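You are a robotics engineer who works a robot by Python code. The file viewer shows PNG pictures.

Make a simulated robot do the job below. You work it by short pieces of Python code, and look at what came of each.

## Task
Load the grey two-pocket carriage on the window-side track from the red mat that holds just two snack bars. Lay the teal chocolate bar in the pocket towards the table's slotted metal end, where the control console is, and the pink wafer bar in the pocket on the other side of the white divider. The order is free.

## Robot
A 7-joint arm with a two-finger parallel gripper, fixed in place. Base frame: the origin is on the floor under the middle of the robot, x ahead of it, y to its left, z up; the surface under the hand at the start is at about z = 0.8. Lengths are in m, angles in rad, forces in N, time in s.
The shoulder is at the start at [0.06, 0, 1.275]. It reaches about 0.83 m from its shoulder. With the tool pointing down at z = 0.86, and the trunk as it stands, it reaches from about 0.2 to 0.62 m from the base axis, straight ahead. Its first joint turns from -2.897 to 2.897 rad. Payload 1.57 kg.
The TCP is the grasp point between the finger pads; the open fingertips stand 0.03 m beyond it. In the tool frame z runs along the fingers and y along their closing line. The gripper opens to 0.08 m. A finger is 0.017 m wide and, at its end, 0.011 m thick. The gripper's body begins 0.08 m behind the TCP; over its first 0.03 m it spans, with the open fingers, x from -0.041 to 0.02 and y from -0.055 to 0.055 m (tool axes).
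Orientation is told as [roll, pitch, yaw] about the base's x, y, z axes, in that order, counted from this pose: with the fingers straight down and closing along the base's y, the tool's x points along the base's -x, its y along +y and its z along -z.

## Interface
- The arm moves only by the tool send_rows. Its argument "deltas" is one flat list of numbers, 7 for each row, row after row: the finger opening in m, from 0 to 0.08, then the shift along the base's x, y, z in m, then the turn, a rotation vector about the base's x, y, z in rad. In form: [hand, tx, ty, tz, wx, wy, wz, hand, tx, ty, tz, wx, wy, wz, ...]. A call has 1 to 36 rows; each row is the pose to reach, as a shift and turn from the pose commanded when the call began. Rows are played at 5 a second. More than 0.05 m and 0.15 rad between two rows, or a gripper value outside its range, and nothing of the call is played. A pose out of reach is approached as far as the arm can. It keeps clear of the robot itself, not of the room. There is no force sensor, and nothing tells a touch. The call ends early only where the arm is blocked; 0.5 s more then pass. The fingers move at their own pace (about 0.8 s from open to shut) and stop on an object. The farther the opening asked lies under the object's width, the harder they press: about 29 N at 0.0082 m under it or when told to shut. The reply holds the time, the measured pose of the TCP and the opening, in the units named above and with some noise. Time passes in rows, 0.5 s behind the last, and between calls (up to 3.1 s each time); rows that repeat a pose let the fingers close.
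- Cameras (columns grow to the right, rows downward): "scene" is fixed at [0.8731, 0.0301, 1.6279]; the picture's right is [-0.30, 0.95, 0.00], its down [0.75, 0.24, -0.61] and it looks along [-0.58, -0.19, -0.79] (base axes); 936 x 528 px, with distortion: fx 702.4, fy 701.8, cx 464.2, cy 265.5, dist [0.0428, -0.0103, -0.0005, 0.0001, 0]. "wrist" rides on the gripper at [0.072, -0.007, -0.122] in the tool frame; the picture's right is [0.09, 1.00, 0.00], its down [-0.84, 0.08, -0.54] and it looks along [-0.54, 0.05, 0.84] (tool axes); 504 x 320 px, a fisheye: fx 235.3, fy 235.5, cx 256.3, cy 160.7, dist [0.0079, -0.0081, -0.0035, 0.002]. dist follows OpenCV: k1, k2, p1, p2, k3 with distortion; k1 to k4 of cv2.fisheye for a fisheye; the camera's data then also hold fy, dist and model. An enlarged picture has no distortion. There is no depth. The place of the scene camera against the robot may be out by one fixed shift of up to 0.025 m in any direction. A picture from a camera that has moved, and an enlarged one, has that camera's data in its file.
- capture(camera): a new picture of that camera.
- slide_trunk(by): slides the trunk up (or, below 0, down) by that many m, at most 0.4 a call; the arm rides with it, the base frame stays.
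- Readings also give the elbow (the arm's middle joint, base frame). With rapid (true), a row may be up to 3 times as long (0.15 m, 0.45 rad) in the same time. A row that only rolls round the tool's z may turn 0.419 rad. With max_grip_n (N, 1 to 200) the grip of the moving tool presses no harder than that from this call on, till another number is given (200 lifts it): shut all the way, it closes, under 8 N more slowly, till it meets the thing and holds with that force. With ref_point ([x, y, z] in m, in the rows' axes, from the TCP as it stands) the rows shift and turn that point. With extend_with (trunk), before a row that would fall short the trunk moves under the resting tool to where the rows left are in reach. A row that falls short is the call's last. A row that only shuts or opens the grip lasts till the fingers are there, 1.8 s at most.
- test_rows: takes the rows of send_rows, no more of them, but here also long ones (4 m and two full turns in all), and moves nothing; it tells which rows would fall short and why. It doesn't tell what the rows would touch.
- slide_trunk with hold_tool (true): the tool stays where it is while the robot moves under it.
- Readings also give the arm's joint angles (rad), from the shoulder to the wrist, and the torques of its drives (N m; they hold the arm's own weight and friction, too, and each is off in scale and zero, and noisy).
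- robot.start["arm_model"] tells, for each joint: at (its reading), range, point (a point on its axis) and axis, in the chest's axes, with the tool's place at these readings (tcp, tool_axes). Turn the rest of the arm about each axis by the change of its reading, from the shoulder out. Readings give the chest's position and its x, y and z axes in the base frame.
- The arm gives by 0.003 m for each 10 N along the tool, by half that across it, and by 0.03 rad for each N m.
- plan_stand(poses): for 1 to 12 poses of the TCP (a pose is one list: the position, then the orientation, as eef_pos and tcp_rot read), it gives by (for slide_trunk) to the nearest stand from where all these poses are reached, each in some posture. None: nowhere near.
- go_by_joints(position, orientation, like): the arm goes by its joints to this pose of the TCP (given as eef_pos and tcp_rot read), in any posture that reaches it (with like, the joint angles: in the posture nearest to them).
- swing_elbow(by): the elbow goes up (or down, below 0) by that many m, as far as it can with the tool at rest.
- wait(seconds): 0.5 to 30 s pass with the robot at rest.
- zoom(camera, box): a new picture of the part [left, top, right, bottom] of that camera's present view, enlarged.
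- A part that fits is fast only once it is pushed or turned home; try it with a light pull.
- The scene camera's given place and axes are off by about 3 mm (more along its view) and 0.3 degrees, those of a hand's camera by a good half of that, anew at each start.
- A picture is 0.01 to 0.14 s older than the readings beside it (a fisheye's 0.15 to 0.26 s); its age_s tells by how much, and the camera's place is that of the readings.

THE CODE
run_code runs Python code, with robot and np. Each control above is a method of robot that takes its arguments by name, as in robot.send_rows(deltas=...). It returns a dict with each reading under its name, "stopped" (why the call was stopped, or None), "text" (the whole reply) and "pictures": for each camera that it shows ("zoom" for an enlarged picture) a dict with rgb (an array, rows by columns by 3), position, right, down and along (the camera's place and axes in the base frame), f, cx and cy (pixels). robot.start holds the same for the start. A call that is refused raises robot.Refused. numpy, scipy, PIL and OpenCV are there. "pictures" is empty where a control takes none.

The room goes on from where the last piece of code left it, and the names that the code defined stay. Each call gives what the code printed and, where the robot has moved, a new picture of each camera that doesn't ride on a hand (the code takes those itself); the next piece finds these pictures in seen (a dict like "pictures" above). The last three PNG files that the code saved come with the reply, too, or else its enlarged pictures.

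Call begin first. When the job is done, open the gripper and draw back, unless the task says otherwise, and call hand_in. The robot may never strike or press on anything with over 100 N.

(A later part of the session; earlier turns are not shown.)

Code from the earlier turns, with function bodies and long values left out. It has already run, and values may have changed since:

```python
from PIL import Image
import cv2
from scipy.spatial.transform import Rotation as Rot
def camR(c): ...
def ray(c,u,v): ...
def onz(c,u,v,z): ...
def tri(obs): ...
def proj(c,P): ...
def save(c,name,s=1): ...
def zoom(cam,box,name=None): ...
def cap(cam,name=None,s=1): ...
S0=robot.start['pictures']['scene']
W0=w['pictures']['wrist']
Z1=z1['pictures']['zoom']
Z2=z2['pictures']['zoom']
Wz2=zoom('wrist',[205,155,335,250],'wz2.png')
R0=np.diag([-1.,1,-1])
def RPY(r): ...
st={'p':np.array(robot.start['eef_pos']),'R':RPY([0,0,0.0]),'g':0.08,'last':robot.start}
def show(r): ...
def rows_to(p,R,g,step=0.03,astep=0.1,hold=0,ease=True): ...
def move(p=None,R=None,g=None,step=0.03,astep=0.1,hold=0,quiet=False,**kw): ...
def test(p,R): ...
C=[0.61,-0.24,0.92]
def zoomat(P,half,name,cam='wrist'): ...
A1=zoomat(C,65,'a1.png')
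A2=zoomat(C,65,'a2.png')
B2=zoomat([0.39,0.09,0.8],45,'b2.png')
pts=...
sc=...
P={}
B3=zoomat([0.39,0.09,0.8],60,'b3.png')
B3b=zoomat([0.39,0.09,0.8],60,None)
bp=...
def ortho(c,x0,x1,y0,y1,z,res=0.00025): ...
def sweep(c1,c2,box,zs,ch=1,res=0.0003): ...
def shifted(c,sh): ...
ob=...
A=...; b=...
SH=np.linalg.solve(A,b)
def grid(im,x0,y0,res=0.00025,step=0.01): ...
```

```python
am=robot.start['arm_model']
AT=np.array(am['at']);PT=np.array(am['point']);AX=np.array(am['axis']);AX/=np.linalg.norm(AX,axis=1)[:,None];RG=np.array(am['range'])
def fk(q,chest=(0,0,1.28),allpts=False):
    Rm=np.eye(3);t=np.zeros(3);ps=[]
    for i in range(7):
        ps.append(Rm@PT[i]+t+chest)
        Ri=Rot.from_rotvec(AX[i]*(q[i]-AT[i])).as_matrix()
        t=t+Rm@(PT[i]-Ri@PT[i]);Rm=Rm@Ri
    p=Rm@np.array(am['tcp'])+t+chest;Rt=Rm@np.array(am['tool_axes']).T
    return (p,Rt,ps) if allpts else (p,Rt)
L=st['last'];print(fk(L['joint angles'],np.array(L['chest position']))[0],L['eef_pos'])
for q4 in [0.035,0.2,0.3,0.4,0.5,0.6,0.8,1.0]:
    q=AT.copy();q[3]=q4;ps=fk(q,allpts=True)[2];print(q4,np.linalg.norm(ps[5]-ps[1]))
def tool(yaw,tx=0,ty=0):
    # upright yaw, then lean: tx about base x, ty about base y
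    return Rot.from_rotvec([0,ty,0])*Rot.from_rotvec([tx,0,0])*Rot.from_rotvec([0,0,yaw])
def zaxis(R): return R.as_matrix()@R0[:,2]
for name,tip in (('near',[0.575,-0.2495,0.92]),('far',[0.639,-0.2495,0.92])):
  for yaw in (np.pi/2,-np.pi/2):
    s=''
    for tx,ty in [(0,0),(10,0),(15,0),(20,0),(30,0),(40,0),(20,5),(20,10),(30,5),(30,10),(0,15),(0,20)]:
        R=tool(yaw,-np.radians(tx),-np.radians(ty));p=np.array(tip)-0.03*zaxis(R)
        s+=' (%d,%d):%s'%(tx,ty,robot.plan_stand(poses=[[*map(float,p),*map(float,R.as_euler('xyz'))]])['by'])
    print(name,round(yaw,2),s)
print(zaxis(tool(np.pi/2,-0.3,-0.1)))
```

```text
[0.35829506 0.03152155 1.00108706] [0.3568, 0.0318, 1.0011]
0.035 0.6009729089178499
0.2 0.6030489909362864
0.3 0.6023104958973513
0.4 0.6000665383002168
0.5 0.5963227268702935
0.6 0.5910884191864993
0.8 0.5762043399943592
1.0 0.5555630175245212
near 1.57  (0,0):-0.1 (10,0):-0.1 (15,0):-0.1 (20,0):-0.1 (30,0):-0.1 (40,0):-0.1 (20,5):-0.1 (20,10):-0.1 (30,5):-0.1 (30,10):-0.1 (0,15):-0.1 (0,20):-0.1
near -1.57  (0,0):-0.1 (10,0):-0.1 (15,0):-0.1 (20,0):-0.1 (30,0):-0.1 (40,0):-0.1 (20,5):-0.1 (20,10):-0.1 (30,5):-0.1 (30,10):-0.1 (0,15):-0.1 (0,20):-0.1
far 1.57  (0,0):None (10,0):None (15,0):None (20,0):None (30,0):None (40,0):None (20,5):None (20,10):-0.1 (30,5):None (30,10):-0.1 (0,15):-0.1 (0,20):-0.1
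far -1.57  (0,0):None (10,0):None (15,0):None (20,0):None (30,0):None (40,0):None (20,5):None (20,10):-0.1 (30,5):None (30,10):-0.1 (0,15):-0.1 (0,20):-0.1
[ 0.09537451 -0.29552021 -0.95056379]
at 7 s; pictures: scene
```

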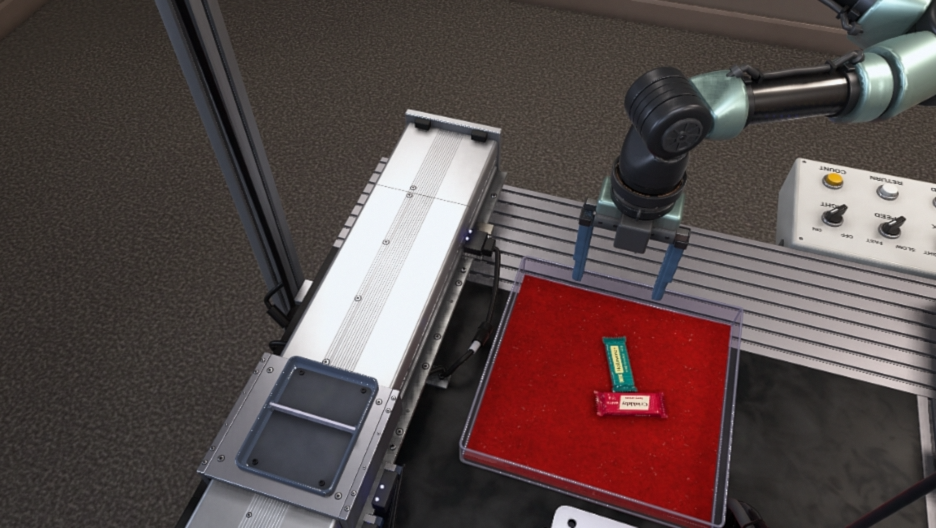

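```python
def meas(n=1):
    r=robot.wait(seconds=0.5); st['last']=r; return np.array(r['eef_pos']),RPY(r['tcp_rot'])
def trim(tol=0.0006,n=2):
    for i in range(n):
        p,R=meas(); e=st['p']-p; er=(st['R']*R.inv()).as_rotvec()
        print('err',e.round(4),er.round(3))
        if np.linalg.norm(e)<tol and np.linalg.norm(er)<0.005: return
        assert np.linalg.norm(e)<0.008
        st['last']=robot.send_rows(deltas=[st['g'],*map(float,e),*map(float,er)])
    p,R=meas(); print('err',(st['p']-p).round(4))
print('table edge',onz(shifted(S0,SH),505,185,0.8),'track end',onz(shifted(S0,SH),455,118,0.91),'console',onz(shifted(S0,SH),800,160,0.88))
TY=np.radians(20.2)
move([0.3661,0.0638,0.90],[0,0,TY],g=0.05,step=0.025)
trim()
W4=cap('wrist','w4.png',2)
B4=zoomat([0.375,0.066,0.815],85,'b4.png')
```

```text
table edge [ 0.08344419 -0.17246878  0.8       ] track end [ 0.07323823 -0.26090699  0.91      ] console [-0.02482514  0.2559635   0.88      ]
{'stopped': None, 'time': 8.4, 'eef_pos': [0.3656, 0.0645, 0.8988], 'tcp_rot': [0.002, 0.001, 0.351], 'opening': 0.05, 'joint angles': [-1.37, 1.197, 1.911, 2.108, -1.077, -1.492, -1.175], 'elbow': [0.1414, 0.263, 1.162], 'chest position': [0.0, -0.0008, 1.2818]}
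err [ 0.0005 -0.0006  0.0008] [-0.002 -0.001  0.004]
err [ 0.0013  0.0004 -0.0002] [-0.002  0.    -0.004]
err [-0.0021  0.      0.    ]
at 11 s; pictures: scene, w4.png, b4.png
```

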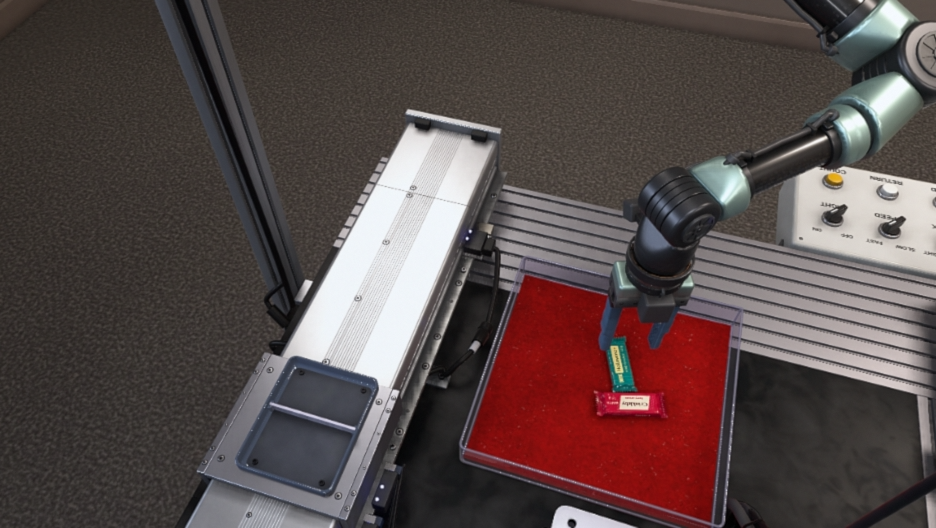

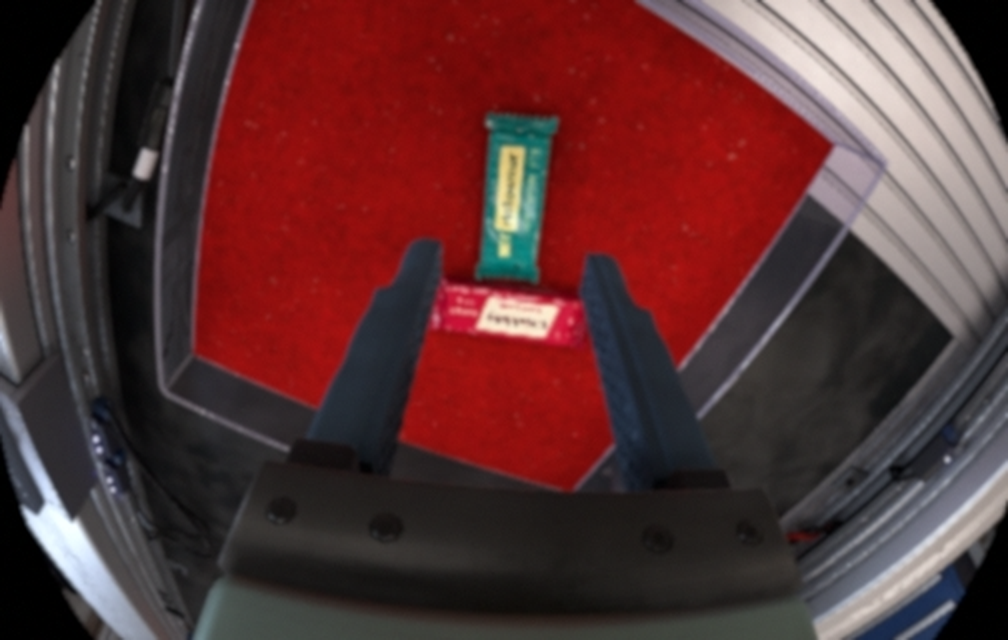

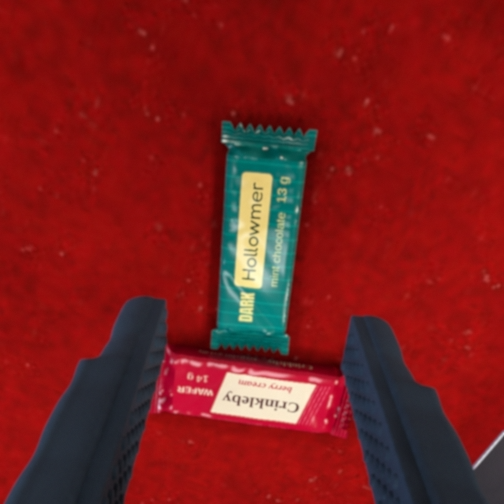

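```python
def toolpose(r=None):
    r=r or st['last']; return np.array(r['eef_pos']),RPY(r['tcp_rot']).as_matrix()@R0
def camtool(c):
    # tool pose from the camera's own data
    Rc=camR(c); return np.array(c['position'])+Rc@CT_p, Rc@CT_R
p0,Rt0=toolpose(robot.start)
CT_R=camR(W0).T@Rt0; CT_p=camR(W0).T@(p0-W0['position'])
def drawfing(c,g,name,extra=[]):
    p,Rt=camtool(c); im=cv2.resize(c['rgb'],None,fx=2,fy=2,interpolation=cv2.INTER_CUBIC)
    for s in(-1,1):
        q=[proj(c,p+Rt@np.array(a))*2+0.5 for a in [(0.0085,s*g/2,0.03),(0.0085,s*(g/2+0.011),0.03),(-0.0085,s*(g/2+0.011),0.03),(-0.0085,s*g/2,0.03),(0.0085,s*g/2,0.03),(0.0085,s*g/2,0.0)]]
        cv2.polylines(im,[np.round(q).astype(np.int32)],False,(255,255,0),1)
    for poly in extra:
        cv2.polylines(im,[np.round([proj(c,a)*2+0.5 for a in poly]).astype(np.int32)],True,(0,255,255),1)
    Image.fromarray(im).save(name)
drawfing(B4,0.05,'b4.png')
print(camtool(B4)[0],st['last']['eef_pos'],st['last']['opening'])
for k,o in {'t_a':(221,121),'t_b':(318,129),'t_c':(210,349),'t_d':(289,354),'lab_a':(225,373),'lab_b':(308,381),'lab_c':(211,412),'lab_d':(298,424)}.items():
    print(k,tri(bp[k][:2]+[(B4,*o)]),tri([bp[k][1],(B4,*o)])[0].round(4),tri([(shifted(Z1,SH),*bp[k][2][1:]),(B4,*o)])[0].round(4))
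for c in (B2,B3):
  print(sweep(c,B4,(0.31,0.36,0.085,0.125),np.arange(0.802,0.812,0.002)))
```

```text
[0.36777376 0.06495895 0.90055852] [0.3682, 0.0638, 0.9] 0.05
t_a (array([0.33212058, 0.03460961, 0.81215947]), [0.0005, 0.001, 0.0005]) [0.3272 0.0342 0.8477] [0.3317 0.0346 0.8126]
t_b (array([0.32149561, 0.06427908, 0.81185758]), [0.0003, 0.0013, 0.0012]) [0.3156 0.0565 0.8708] [0.3204 0.064  0.8114]
t_c (array([0.41027607, 0.06352381, 0.81198962]), [0.0008, 0.0009, 0.0002]) [0.4141 0.0648 0.8043] [0.4102 0.0634 0.8118]
t_d (array([0.39957339, 0.09332003, 0.81152005]), [0.0003, 0.001, 0.0008]) [0.4063 0.0974 0.7954] [0.3989 0.093  0.8111]
lab_a (array([0.41233829, 0.07136692, 0.81878903]), [0.0025, 0.0014, 0.0015]) [0.408  0.0706 0.8295] [0.4149 0.0728 0.8171]
lab_b (array([0.40329932, 0.10525328, 0.81948353]), [0.0007, 0.0011, 0.0018]) [0.411  0.1103 0.8016] [0.4041 0.1065 0.8163]
lab_c (array([0.4353426 , 0.07494737, 0.81733243]), [0.0003, 0.001, 0.0007]) [0.4425 0.0772 0.8049] [0.4345 0.0745 0.8174]
lab_d (array([0.42469459, 0.11037767, 0.81829772]), [0.0004, 0.0013, 0.0009]) [0.4329 0.1154 0.8029] [0.4241 0.1097 0.8176]
[(np.float64(0.802), 0.88, -0.9, 0.6), (np.float64(0.804), 0.87, -0.3, 0.0), (np.float64(0.806), 0.87, 0.6, -0.3), (np.float64(0.808), 0.87, 1.2, -0.9), (np.float64(0.81), 0.87, 2.1, -1.4999999999999998), (np.float64(0.812), 0.85, 2.6999999999999997, -1.8)]
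[(np.float64(0.802), 0.89, 1.4999999999999998, 0.6), (np.float64(0.804), 0.89, 1.4999999999999998, 0.6), (np.float64(0.806), 0.88, 1.4999999999999998, 0.6), (np.float64(0.808), 0.88, 1.4999999999999998, 0.9), (np.float64(0.81), 0.87, 1.4999999999999998, 0.9), (np.float64(0.812), 0.87, 1.4999999999999998, 1.2)]
at 11 s; pictures: b4.png
```

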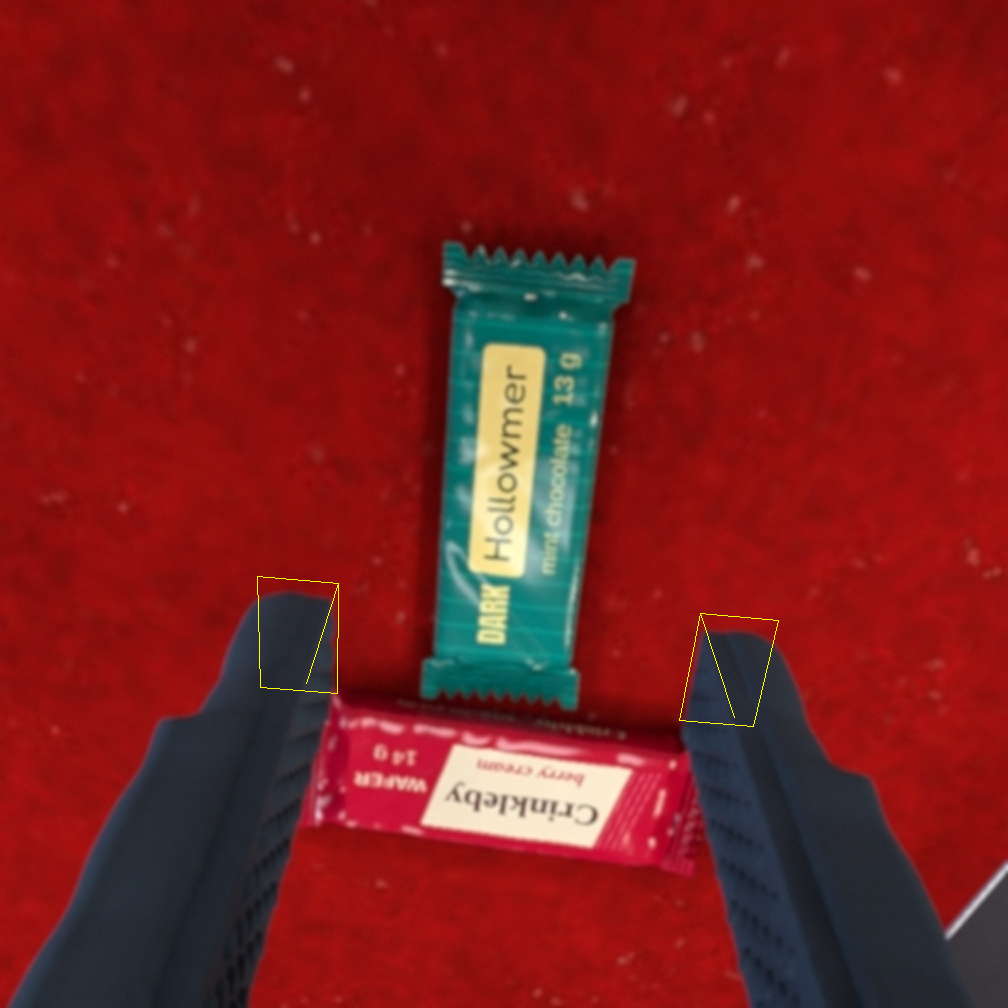

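```python
move([0.3659,0.0639,0.85],step=0.015,hold=1)
p,R=meas();print(p,st['last']['joint torques'])
move([0.3659,0.0639,0.8378],step=0.005,hold=1)
p,R=meas();print(p,st['last']['joint torques'])
B5=zoomat([0.37,0.065,0.812],85,None);drawfing(B5,0.05,'b5.png')
Z5=zoom('scene',[560,310,690,400],'z5.png')
```

```text
{'stopped': None, 'time': 12.3, 'eef_pos': [0.367, 0.0635, 0.8509], 'tcp_rot': [-0.008, 0.0, 0.349], 'opening': 0.05, 'joint angles': [-1.365, 1.122, 1.998, 1.998, -0.984, -1.403, -1.129], 'elbow': [0.1413, 0.2524, 1.1398], 'chest position': [0.0, -0.0007, 1.2818]}
[0.3671 0.0635 0.8507] [0.6, 6.6, -5.55, 2.37, 0.13, -0.17, -0.09]
{'stopped': None, 'time': 13.9, 'eef_pos': [0.3681, 0.0624, 0.8396], 'tcp_rot': [-0.008, 0.0, 0.349], 'opening': 0.05, 'joint angles': [-1.361, 1.105, 2.018, 1.969, -0.963, -1.382, -1.122], 'elbow': [0.1416, 0.2522, 1.1363], 'chest position': [0.0, -0.0007, 1.2818]}
[0.368  0.0623 0.8395] [0.47, 6.63, -5.49, 2.37, 0.11, -0.16, -0.08]
at 14 s; pictures: scene, b5.png, z5.png
```

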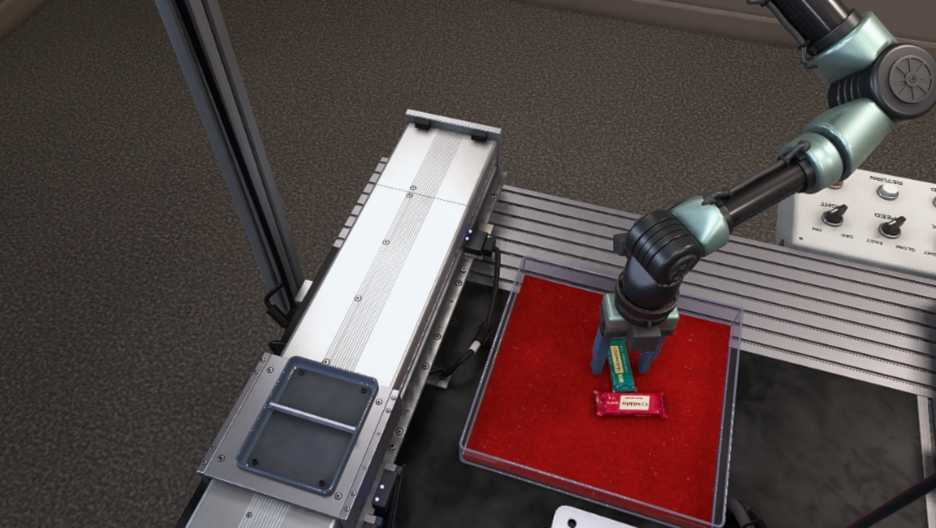

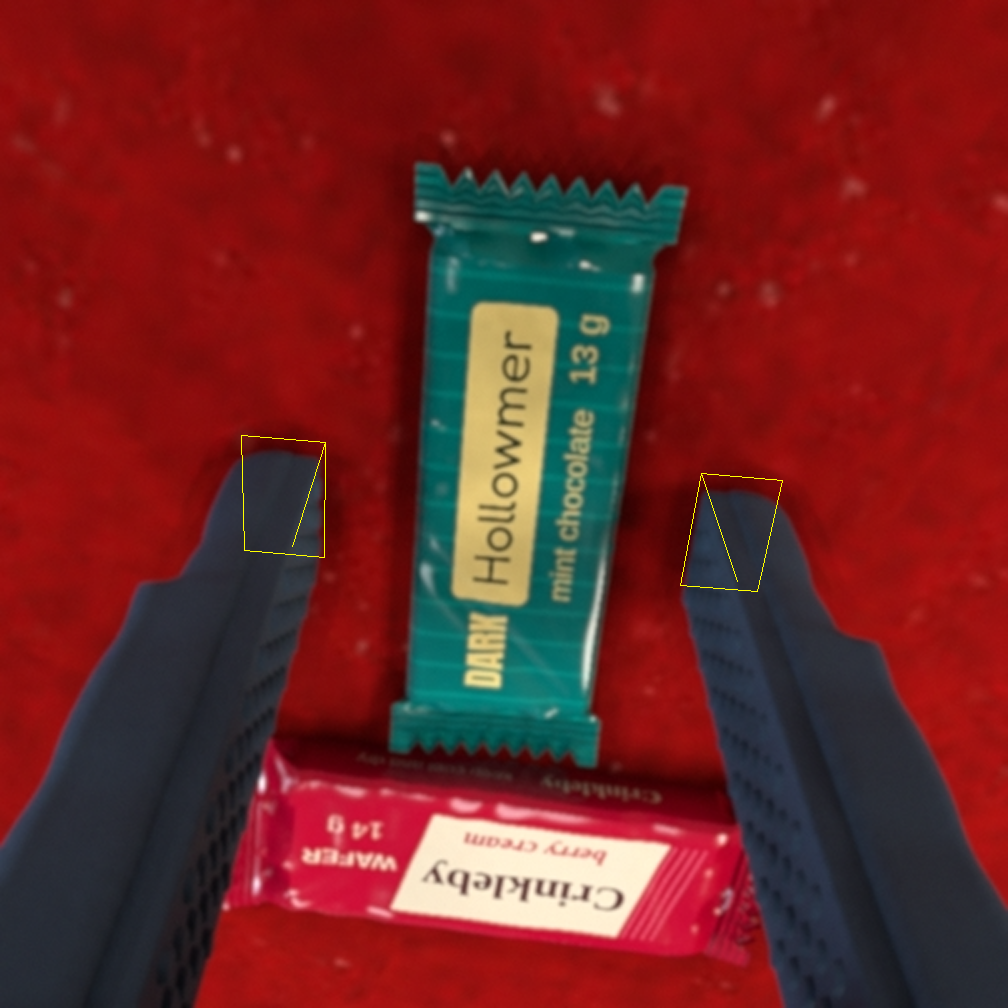

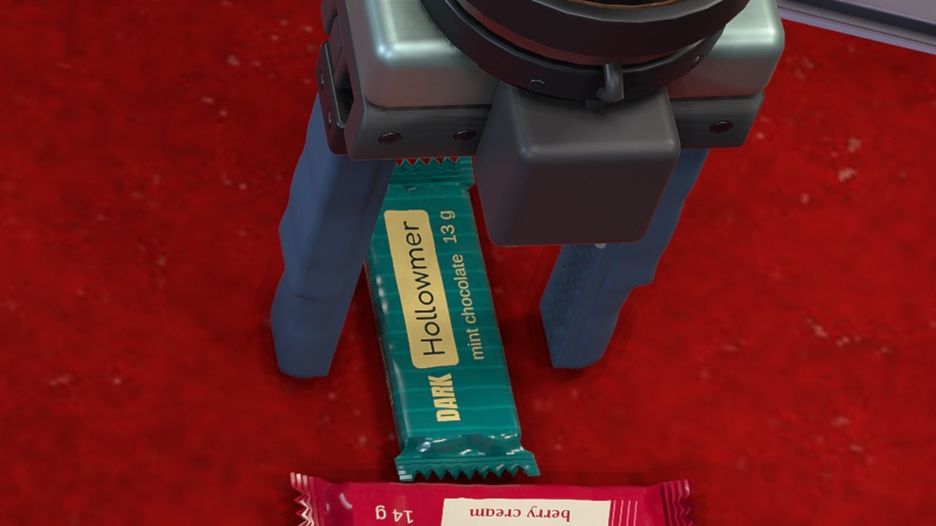

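```python
def nudge(d,w=(0,0,0),g=None,**kw):
    g=st['g'] if g is None else g; st['g']=g
    r=robot.send_rows(deltas=[g,*map(float,d),*map(float,w)],**kw); st['last']=r
    print(r['stopped'],r['eef_pos'],r['tcp_rot'],r['opening'],r['joint torques']); return r
nudge([-0.0018,0.0013,-0.002],[0.004,0,0.002])
p,R=meas();print(p,st['last']['joint torques'])
B5=zoomat([0.37,0.065,0.812],85,None);drawfing(B5,0.05,'b5.png')
Z5=zoom('scene',[560,310,690,400],'z5.png')
```

```text
None [0.366, 0.0644, 0.8367] [0.0, 0.0, 0.349] 0.05 [0.75, 6.15, -5.31, 2.24, 0.19, -0.25, -0.13]
[0.366  0.0643 0.8366] [0.51, 6.57, -5.44, 2.31, 0.14, -0.16, -0.08]
at 15 s; pictures: scene, b5.png, z5.png
```

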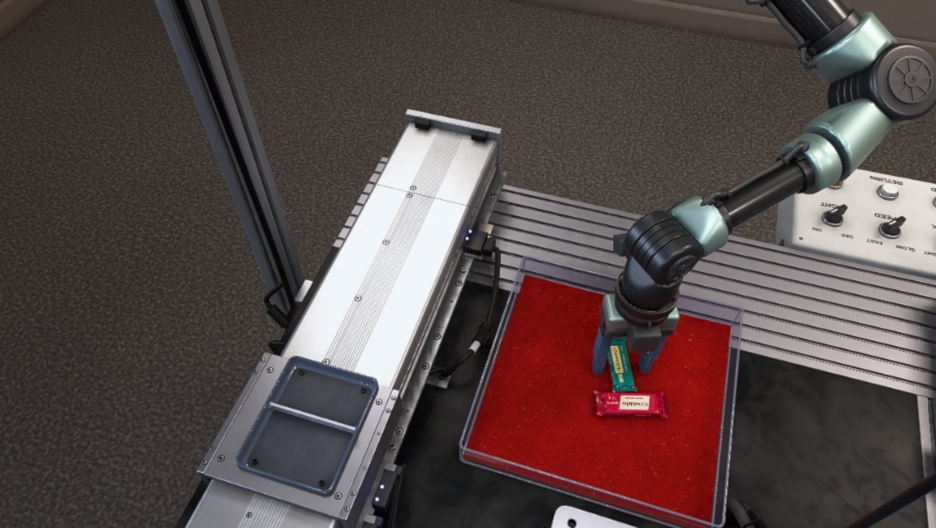

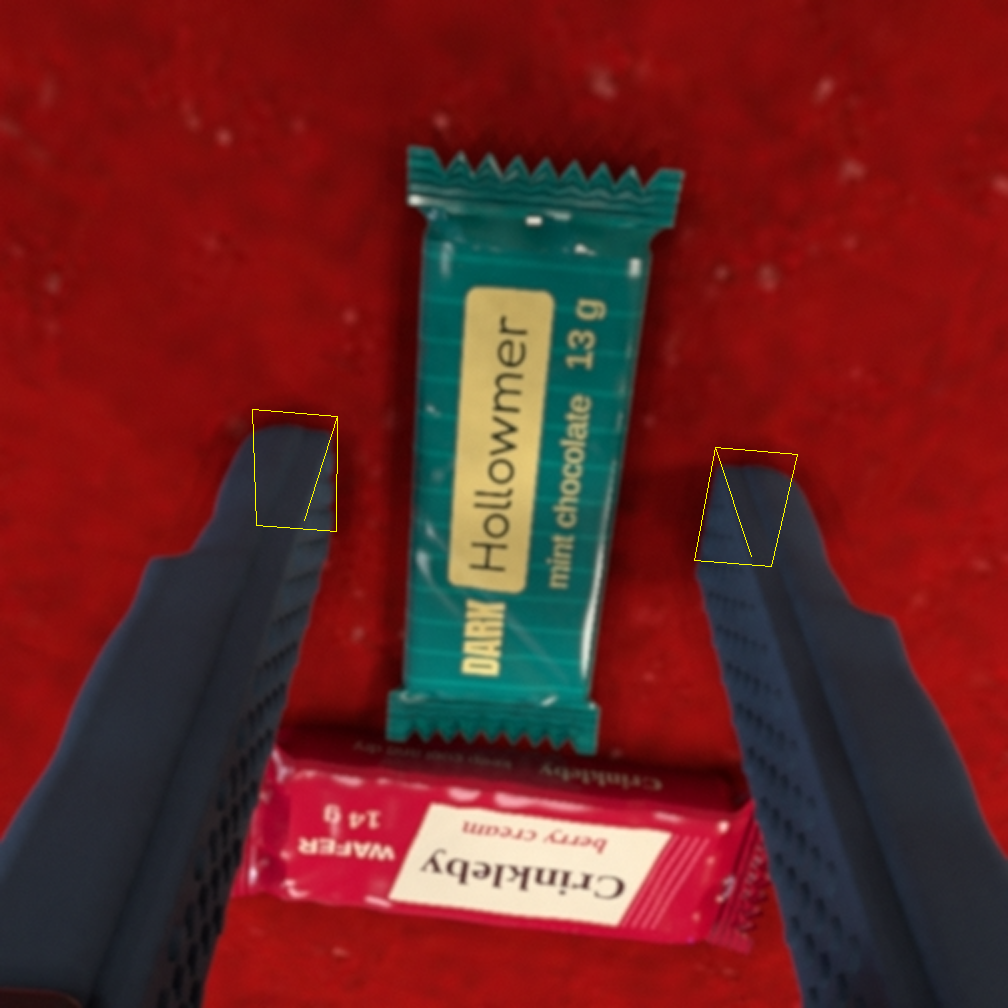

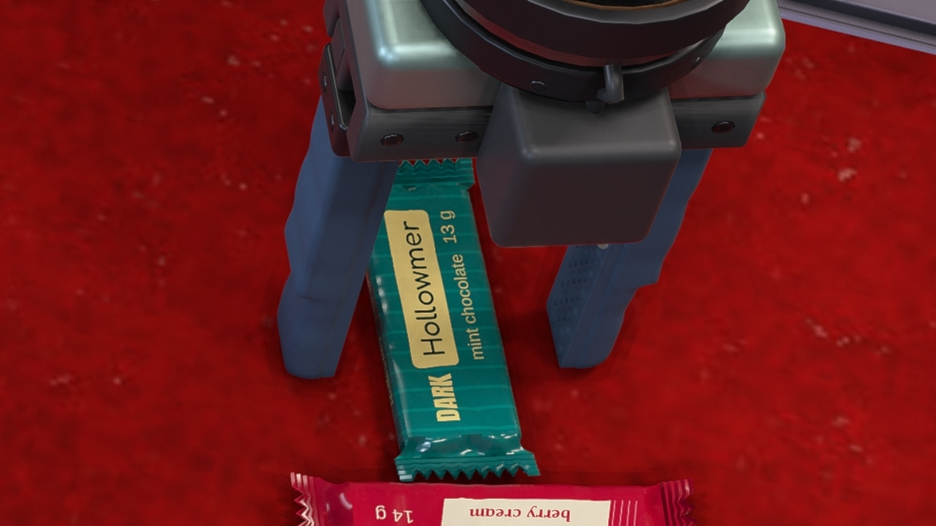

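```python
st['p']=np.array([0.366,0.0643,0.8366])
nudge([0,0,0],g=0.0,max_grip_n=8)
p,R=meas();print(p,st['last']['opening'],st['last']['joint torques'])
B6=zoomat([0.37,0.065,0.812],85,None);drawfing(B6,st['last']['opening'],'b6.png')
move([0.366,0.0643,0.87],step=0.01)
meas()
B7=zoomat([0.37,0.065,0.845],85,None);drawfing(B7,st['last']['opening'],'b7.png')
Z7=zoom('scene',[560,300,690,400],'z7.png')
```

```text
None [0.366, 0.0643, 0.8367] [0.0, 0.0, 0.349] 0.0267 [0.49, 6.62, -5.41, 2.33, 0.15, -0.18, -0.08]
[0.366  0.0643 0.8367] 0.0267 [0.5, 6.64, -5.45, 2.29, 0.15, -0.17, -0.07]
{'stopped': None, 'time': 19.1, 'eef_pos': [0.3661, 0.0661, 0.8706], 'tcp_rot': [0.0, 0.0, 0.349], 'opening': 0.0267, 'joint angles': [-1.37, 1.161, 1.97, 2.049, -1.019, -1.44, -1.152], 'elbow': [0.141, 0.2571, 1.1479], 'chest position': [0.0, -0.0007, 1.2813]}
at 20 s; pictures: scene, b6.png, b7.png, z7.png
```

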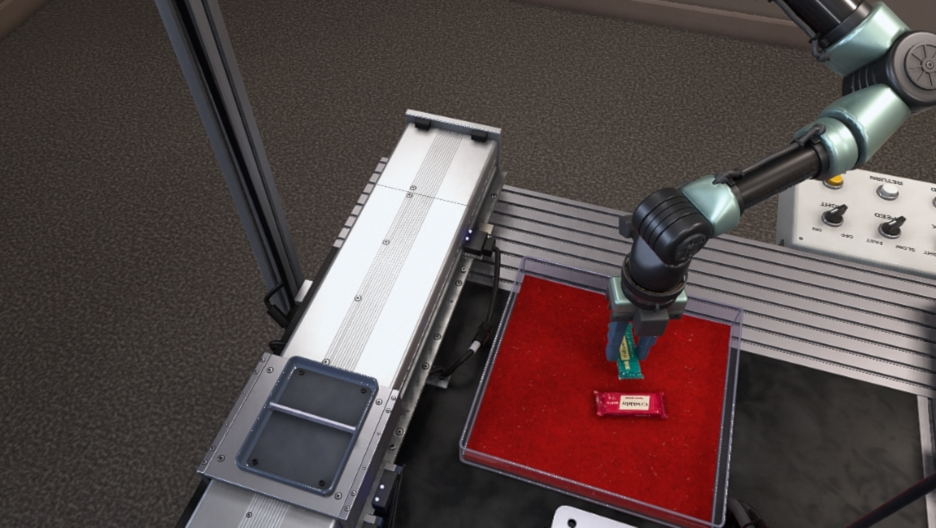

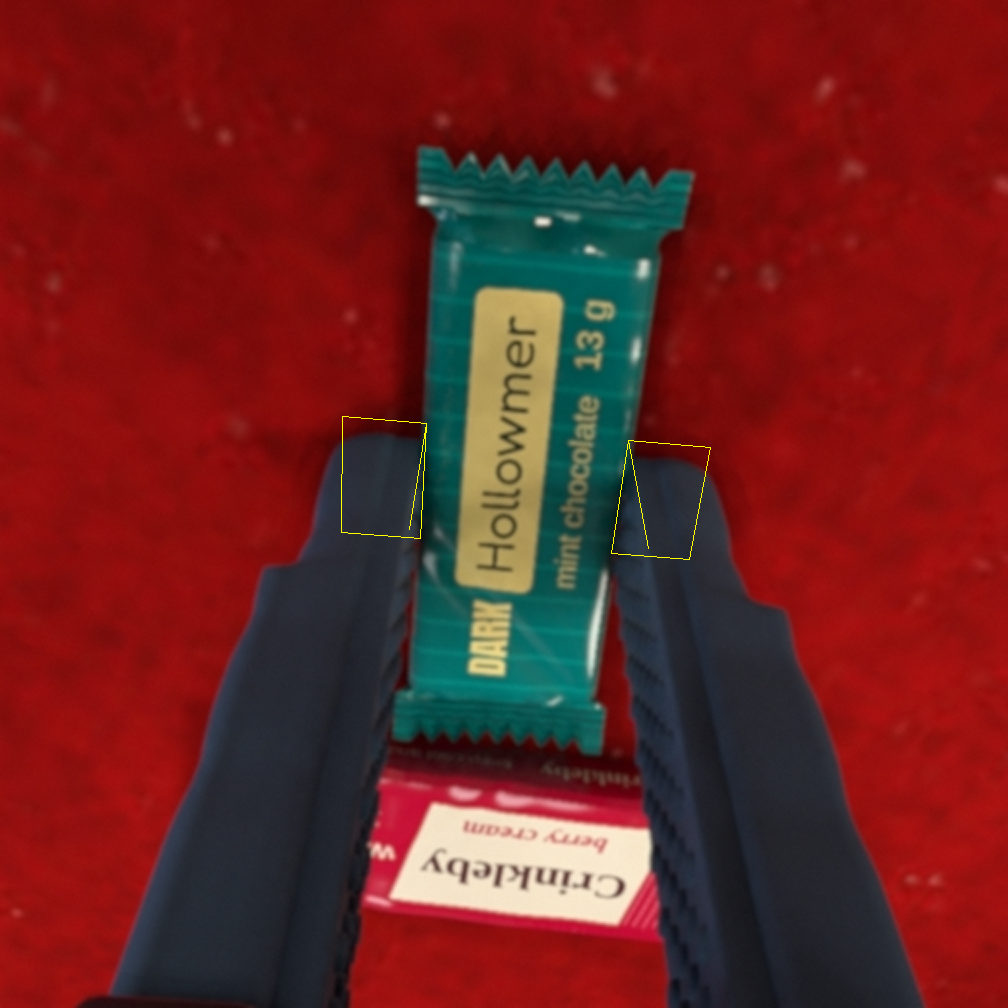

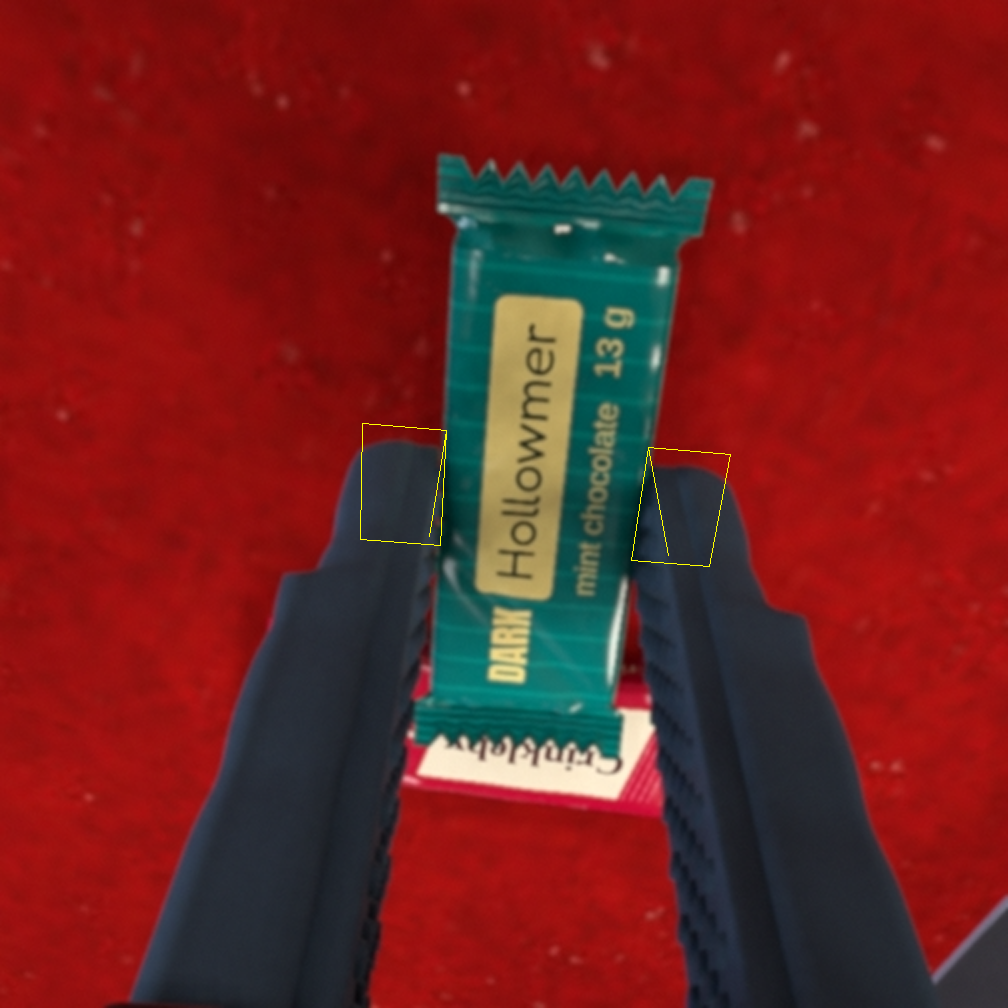

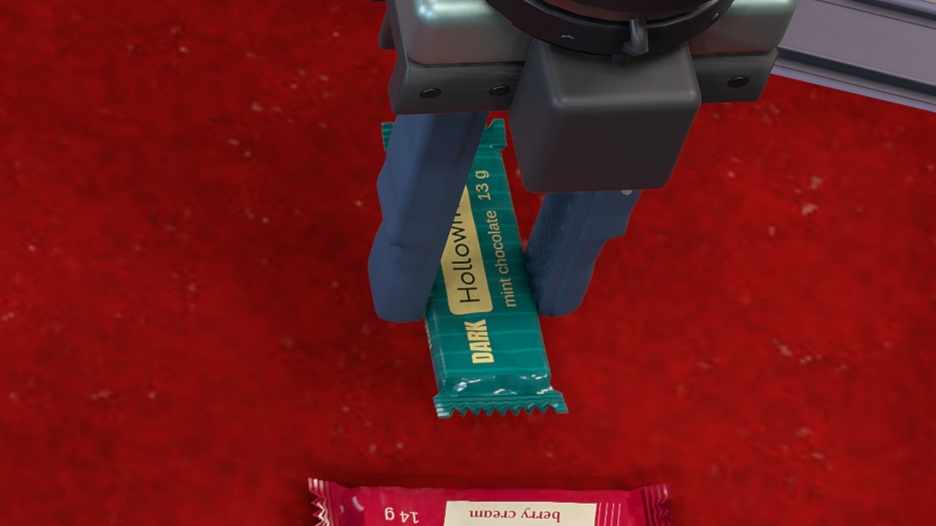

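```python
move([0.38,0.05,1.02],step=0.025)
print(test([0.52,-0.22,1.02],[0,0,-np.pi/2]))
r=move([0.52,-0.22,1.02],[0,0,-np.pi/2],step=0.025,astep=0.1)
print(r['text'])
r=robot.slide_trunk(by=-0.07,hold_tool=True);print(r['text'])
print(test([0.575,-0.2495,1.0],[0,0,-np.pi/2]))
print(test([0.575,-0.2495,0.949],[0,0,-np.pi/2]))
for tx,ty in [(20,0),(30,0),(20,3),(20,5),(20,8),(15,8),(15,10),(25,5),(30,5),(0,10),(0,12)]:
    R=tool(-np.pi/2,-np.radians(tx),-np.radians(ty));p=np.array([0.638,-0.2495,0.92])-0.03*zaxis(R)
    print(tx,ty,np.linalg.norm((p-0.225*zaxis(R))[:2]-[0.06,0]).round(3),test(p,R))
```

```text
{'stopped': None, 'time': 21.4, 'eef_pos': [0.3805, 0.0507, 1.0218], 'tcp_rot': [0.004, 0.0, 0.35], 'opening': 0.0267, 'joint angles': [-1.267, 1.333, 1.576, 2.199, -1.374, -1.709, -1.269], 'elbow': [0.1768, 0.2668, 1.2118], 'chest position': [-0.0001, 0.0001, 1.2833]}
every row is in reach
{'stopped': None, 'time': 25.9, 'eef_pos': [0.5203, -0.2186, 1.0211], 'tcp_rot': [0.002, -0.004, -1.566], 'opening': 0.0267, 'joint angles': [-0.218, 1.443, 1.529, 1.321, -1.438, -1.576, 0.468], 'elbow': [0.3576, 0.036, 1.2465], 'chest position': [0.0015, 0.0005, 1.2842]}
time: 25.9
eef_pos: [0.5203, -0.2186, 1.0211]
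tcp_rot: [0.002, -0.004, -1.566]
opening: 0.0267
joint angles: [-0.218, 1.443, 1.529, 1.321, -1.438, -1.576, 0.468]
joint torques: [0.74, 11.12, -6.63, 0.38, 0.09, -0.09, -0.07]
elbow: [0.3576, 0.036, 1.2465]
joints allow a turn about the tool's z of: [2.443, -3.491]
trunk travel left (down, up): [-0.657, 0.333]
chest position: [0.0015, 0.0005, 1.2842]
chest axes: [[1.0, 0.0, 0.0001], [0.0, 1.0, -0.0002], [-0.0001, 0.0002, 1.0]]
time: 27.5
eef_pos: [0.5194, -0.2201, 1.0216]
tcp_rot: [0.002, -0.006, -1.568]
opening: 0.0267
joint angles: [-0.215, 1.539, 1.443, 1.33, -1.511, -1.682, 0.457]
joint torques: [0.74, 11.21, -6.54, 0.01, 0.25, -0.21, -0.05]
elbow: [0.3596, 0.0354, 1.2106]
trunk travel left (down, up): [-0.587, 0.403]
chest position: [-0.0002, -0.0009, 1.2187]
chest axes: [[1.0, 0.0, 0.0001], [0.0, 1.0, 0.0], [-0.0001, 0.0, 1.0]]
every row is in reach
every row is in reach
20 0 0.6 every row is in reach
30 0 0.591 every row is in reach
20 3 0.588 every row is in reach
20 5 0.58 every row is in reach
20 8 0.568 every row is in reach
15 8 0.574 every row is in reach
15 10 0.566 every row is in reach
25 5 0.576 every row is in reach
30 5 0.572 every row is in reach
0 10 0.589 every row is in reach
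0 12 0.581 every row is in reach
at 28 s; pictures: scene
```

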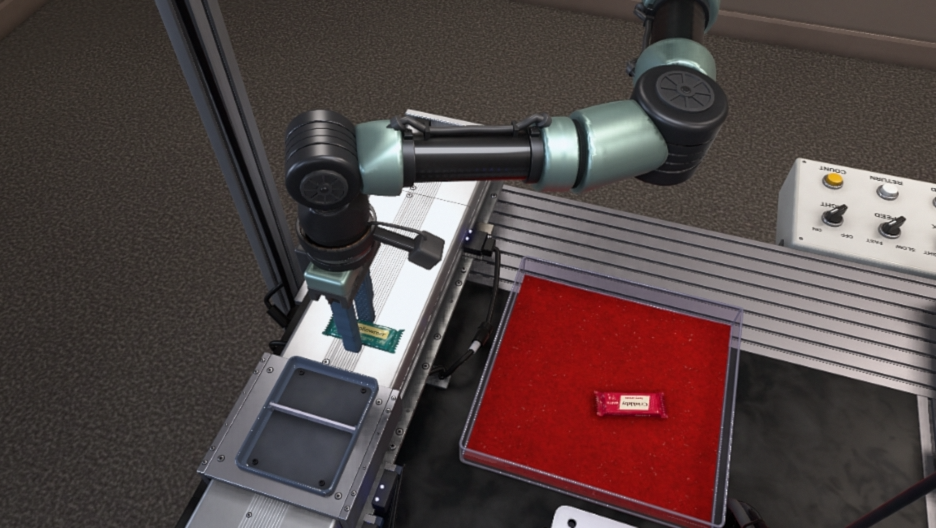

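```python
A3=zoomat(C,85,'a3.png')
move([0.5745,-0.2495,0.985],[0,0,-np.pi/2],step=0.015,hold=1)
meas();show(st['last'])
def rect(x0,x1,y0,y1,z): return [(x0,y0,z),(x1,y0,z),(x1,y1,z),(x0,y1,z)]
PK=[rect(0.546,0.603,-0.299,-0.200,0.932),rect(0.606,0.674,-0.299,-0.200,0.932)]
A4=zoomat([0.59,-0.25,0.935],85,None);drawfing(A4,st['last']['opening'],'a4.png',PK)
Z8=zoom('scene',[220,330,400,500],'z8.png')
```

```text
{'stopped': None, 'time': 28.9, 'eef_pos': [0.5736, -0.2489, 0.9843], 'tcp_rot': [0.0, -0.004, -1.568], 'opening': 0.0267, 'joint angles': [0.019, 1.504, 1.461, 0.866, -1.452, -1.607, 0.688], 'elbow': [0.3592, -0.0344, 1.2041], 'chest position': [0.0, -0.001, 1.2188]}
{'stopped': None, 'time': 29.4, 'eef_pos': [0.5736, -0.2487, 0.9846], 'tcp_rot': [0.002, -0.006, -1.568], 'opening': 0.0267, 'joint angles': [0.016, 1.504, 1.461, 0.873, -1.452, -1.606, 0.684], 'elbow': [0.3574, -0.0301, 1.2023], 'chest position': [-0.0001, -0.0009, 1.2188]}
at 29 s; pictures: scene, a3.png, a4.png, z8.png
```

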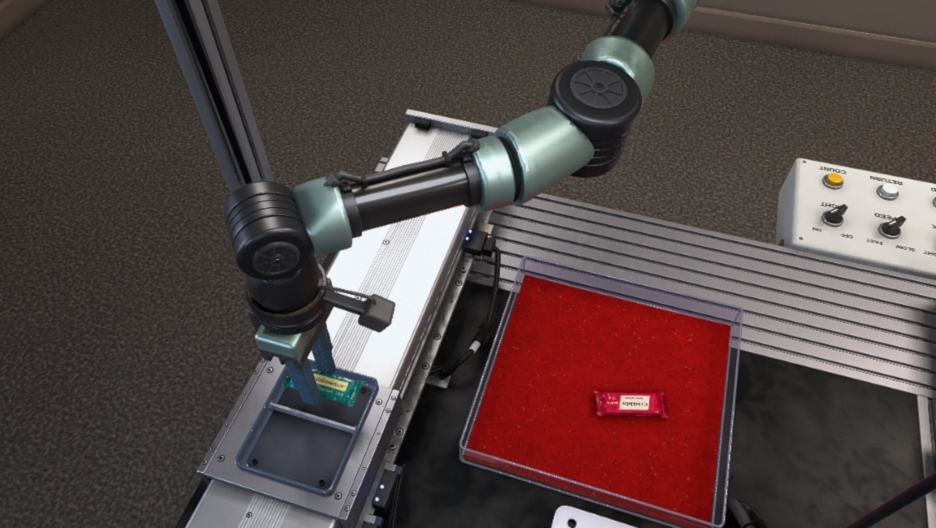

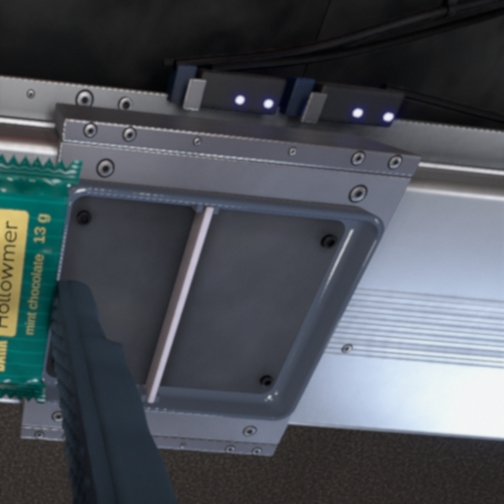

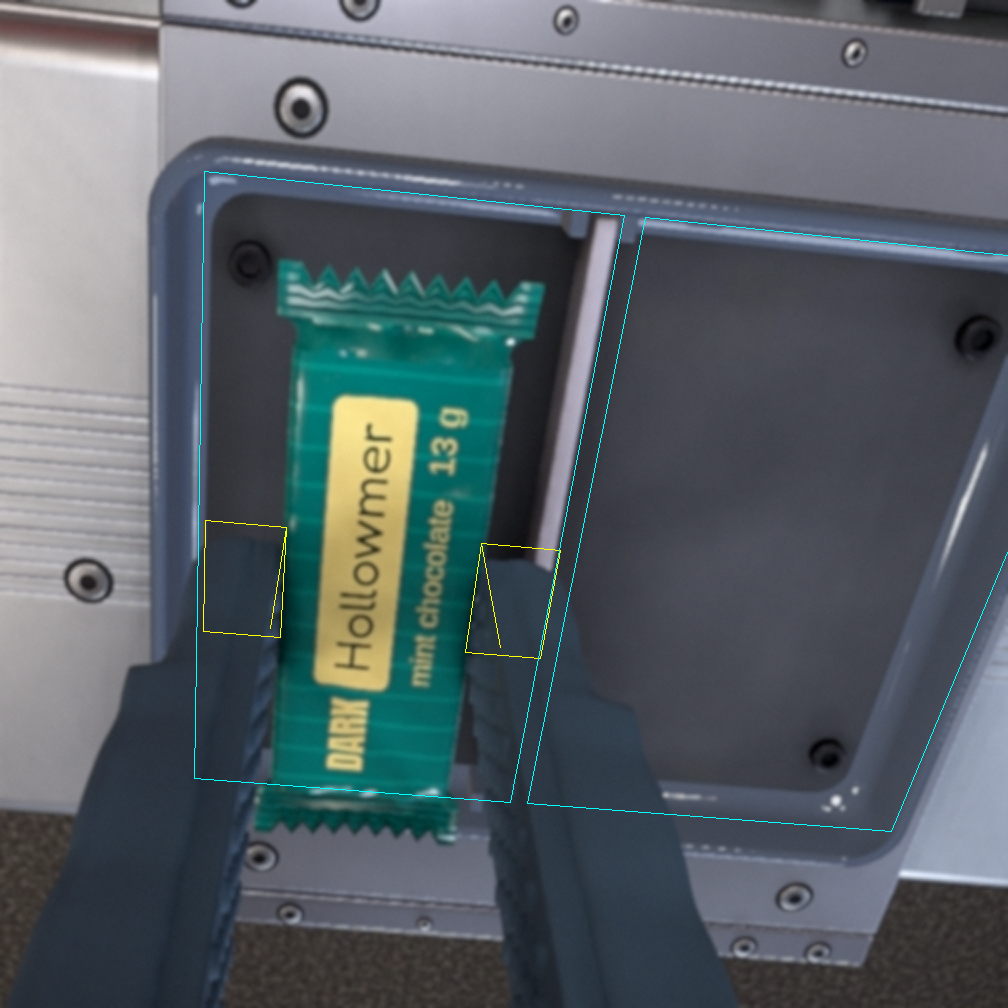

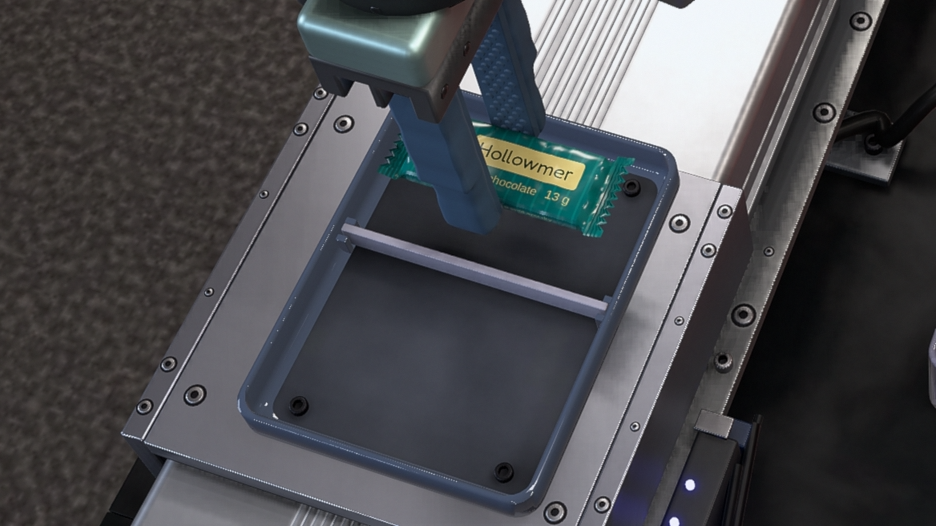

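```python
for nm,a,b in [('s2',(83,217),(249,262)),('s4',(328,241),(979,339)),('s3',(266,380),(826,755)),('p2',(105,167),(301,107)),('dr',(209,208),(608,219)),('p3',(250,431),(794,897))]:
    print(nm,tri([(A3,*a),(A4,b[0]/2-0.25,b[1]/2-0.25)]))
print(camtool(A4)[0])
for nm,z in (('o1.png',0.918),('o2.png',0.930)):
    Image.fromarray(np.hstack([grid(ortho(c,0.53,0.69,-0.32,-0.18,z),0.53,-0.32) for c in (A3,A4)])).save(nm)
```

```text
s2 (array([ 0.55145039, -0.21354026,  0.92141731]), [0.0005, 0.0005])
s4 (array([ 0.66319057, -0.21434357,  0.92001754]), [0.0004, 0.0004])
s3 (array([ 0.663076  , -0.29126155,  0.92003157]), [0.0002, 0.0002])
p2 (array([ 0.55766073, -0.19292874,  0.91761218]), [0.0004, 0.0004])
dr (array([ 0.60061598, -0.20148012,  0.93190233]), [0.0008, 0.0008])
p3 (array([ 0.66816056, -0.3277493 ,  0.91812337]), [0.0004, 0.0004])
[ 0.57396204 -0.24788284  0.98557026]
at 29 s; pictures: o1.png, o2.png
```

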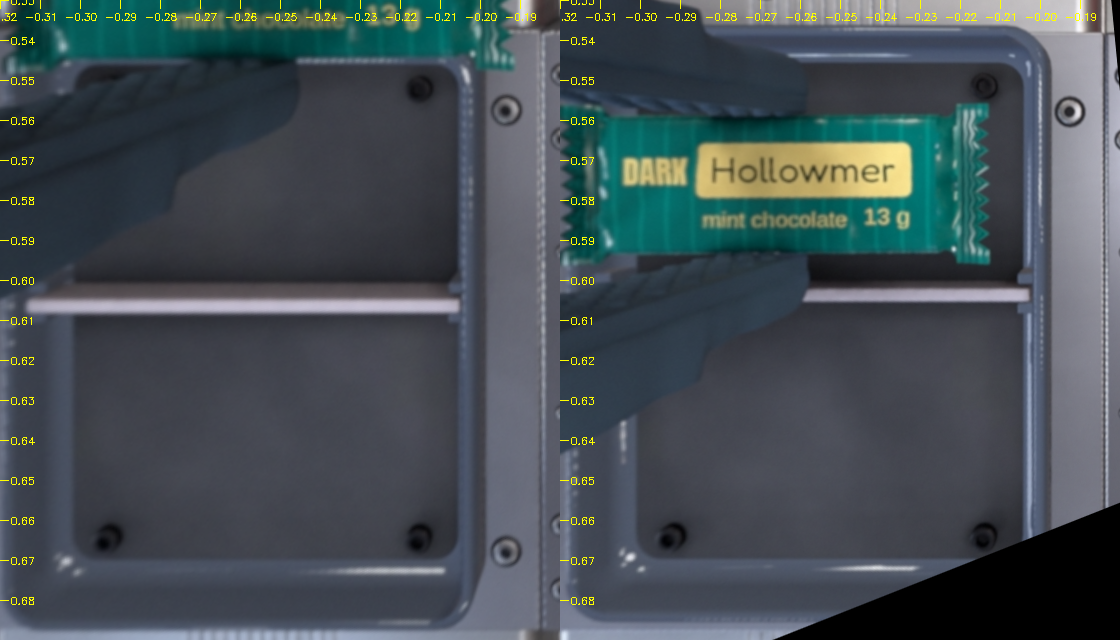

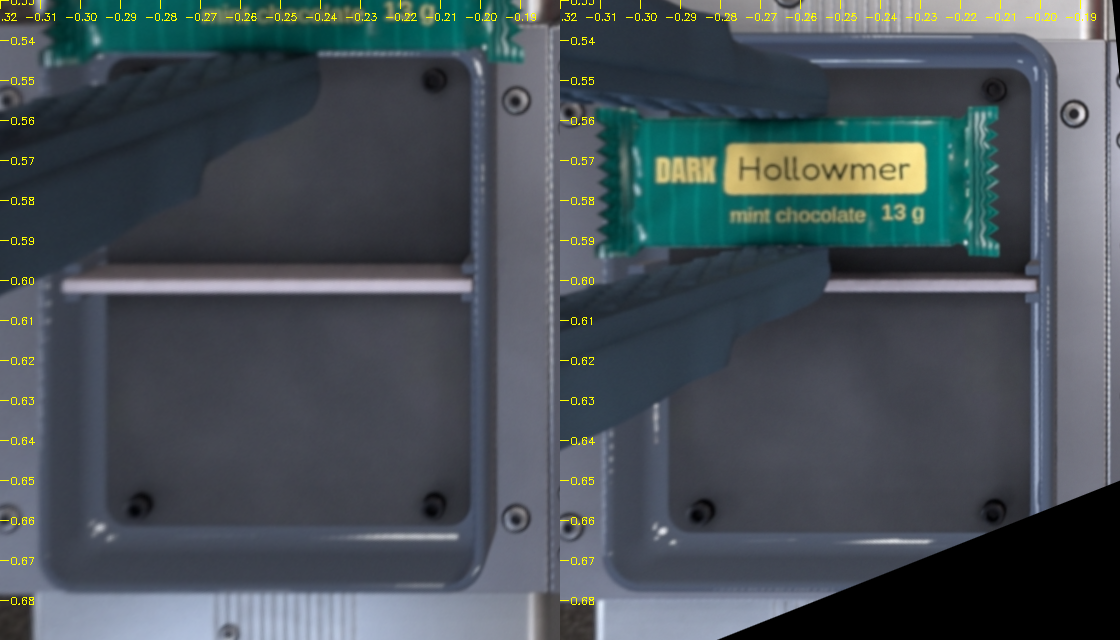

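```python
PK=[rect(0.5435,0.600,-0.3025,-0.2025,0.930),rect(0.603,0.6715,-0.3025,-0.2025,0.930)]
move([0.5722,-0.2535,0.968],step=0.006,hold=1)
meas();show(st['last']);print(st['last']['joint torques'])
A5=zoomat([0.575,-0.25,0.93],85,None);drawfing(A5,st['last']['opening'],'a5.png',PK);print(camtool(A5)[0])
Z8=zoom('scene',[240,330,400,450],'z8.png')
```

```text
{'stopped': None, 'time': 30.4, 'eef_pos': [0.5722, -0.2527, 0.9679], 'tcp_rot': [0.002, -0.004, -1.568], 'opening': 0.0267, 'joint angles': [0.03, 1.475, 1.468, 0.862, -1.433, -1.581, 0.682], 'elbow': [0.3592, -0.0378, 1.1935], 'chest position': [-0.0001, -0.0009, 1.2188]}
{'stopped': None, 'time': 30.9, 'eef_pos': [0.5721, -0.2527, 0.9679], 'tcp_rot': [0.002, -0.006, -1.568], 'opening': 0.0267, 'joint angles': [0.028, 1.475, 1.468, 0.862, -1.433, -1.581, 0.682], 'elbow': [0.3592, -0.0378, 1.1935], 'chest position': [-0.0001, -0.0009, 1.2188]}
[0.5, 13.38, -5.11, 0.51, 0.16, -0.16, -0.07]
[ 0.57282895 -0.25279561  0.96793095]
at 31 s; pictures: scene, a5.png, z8.png
```

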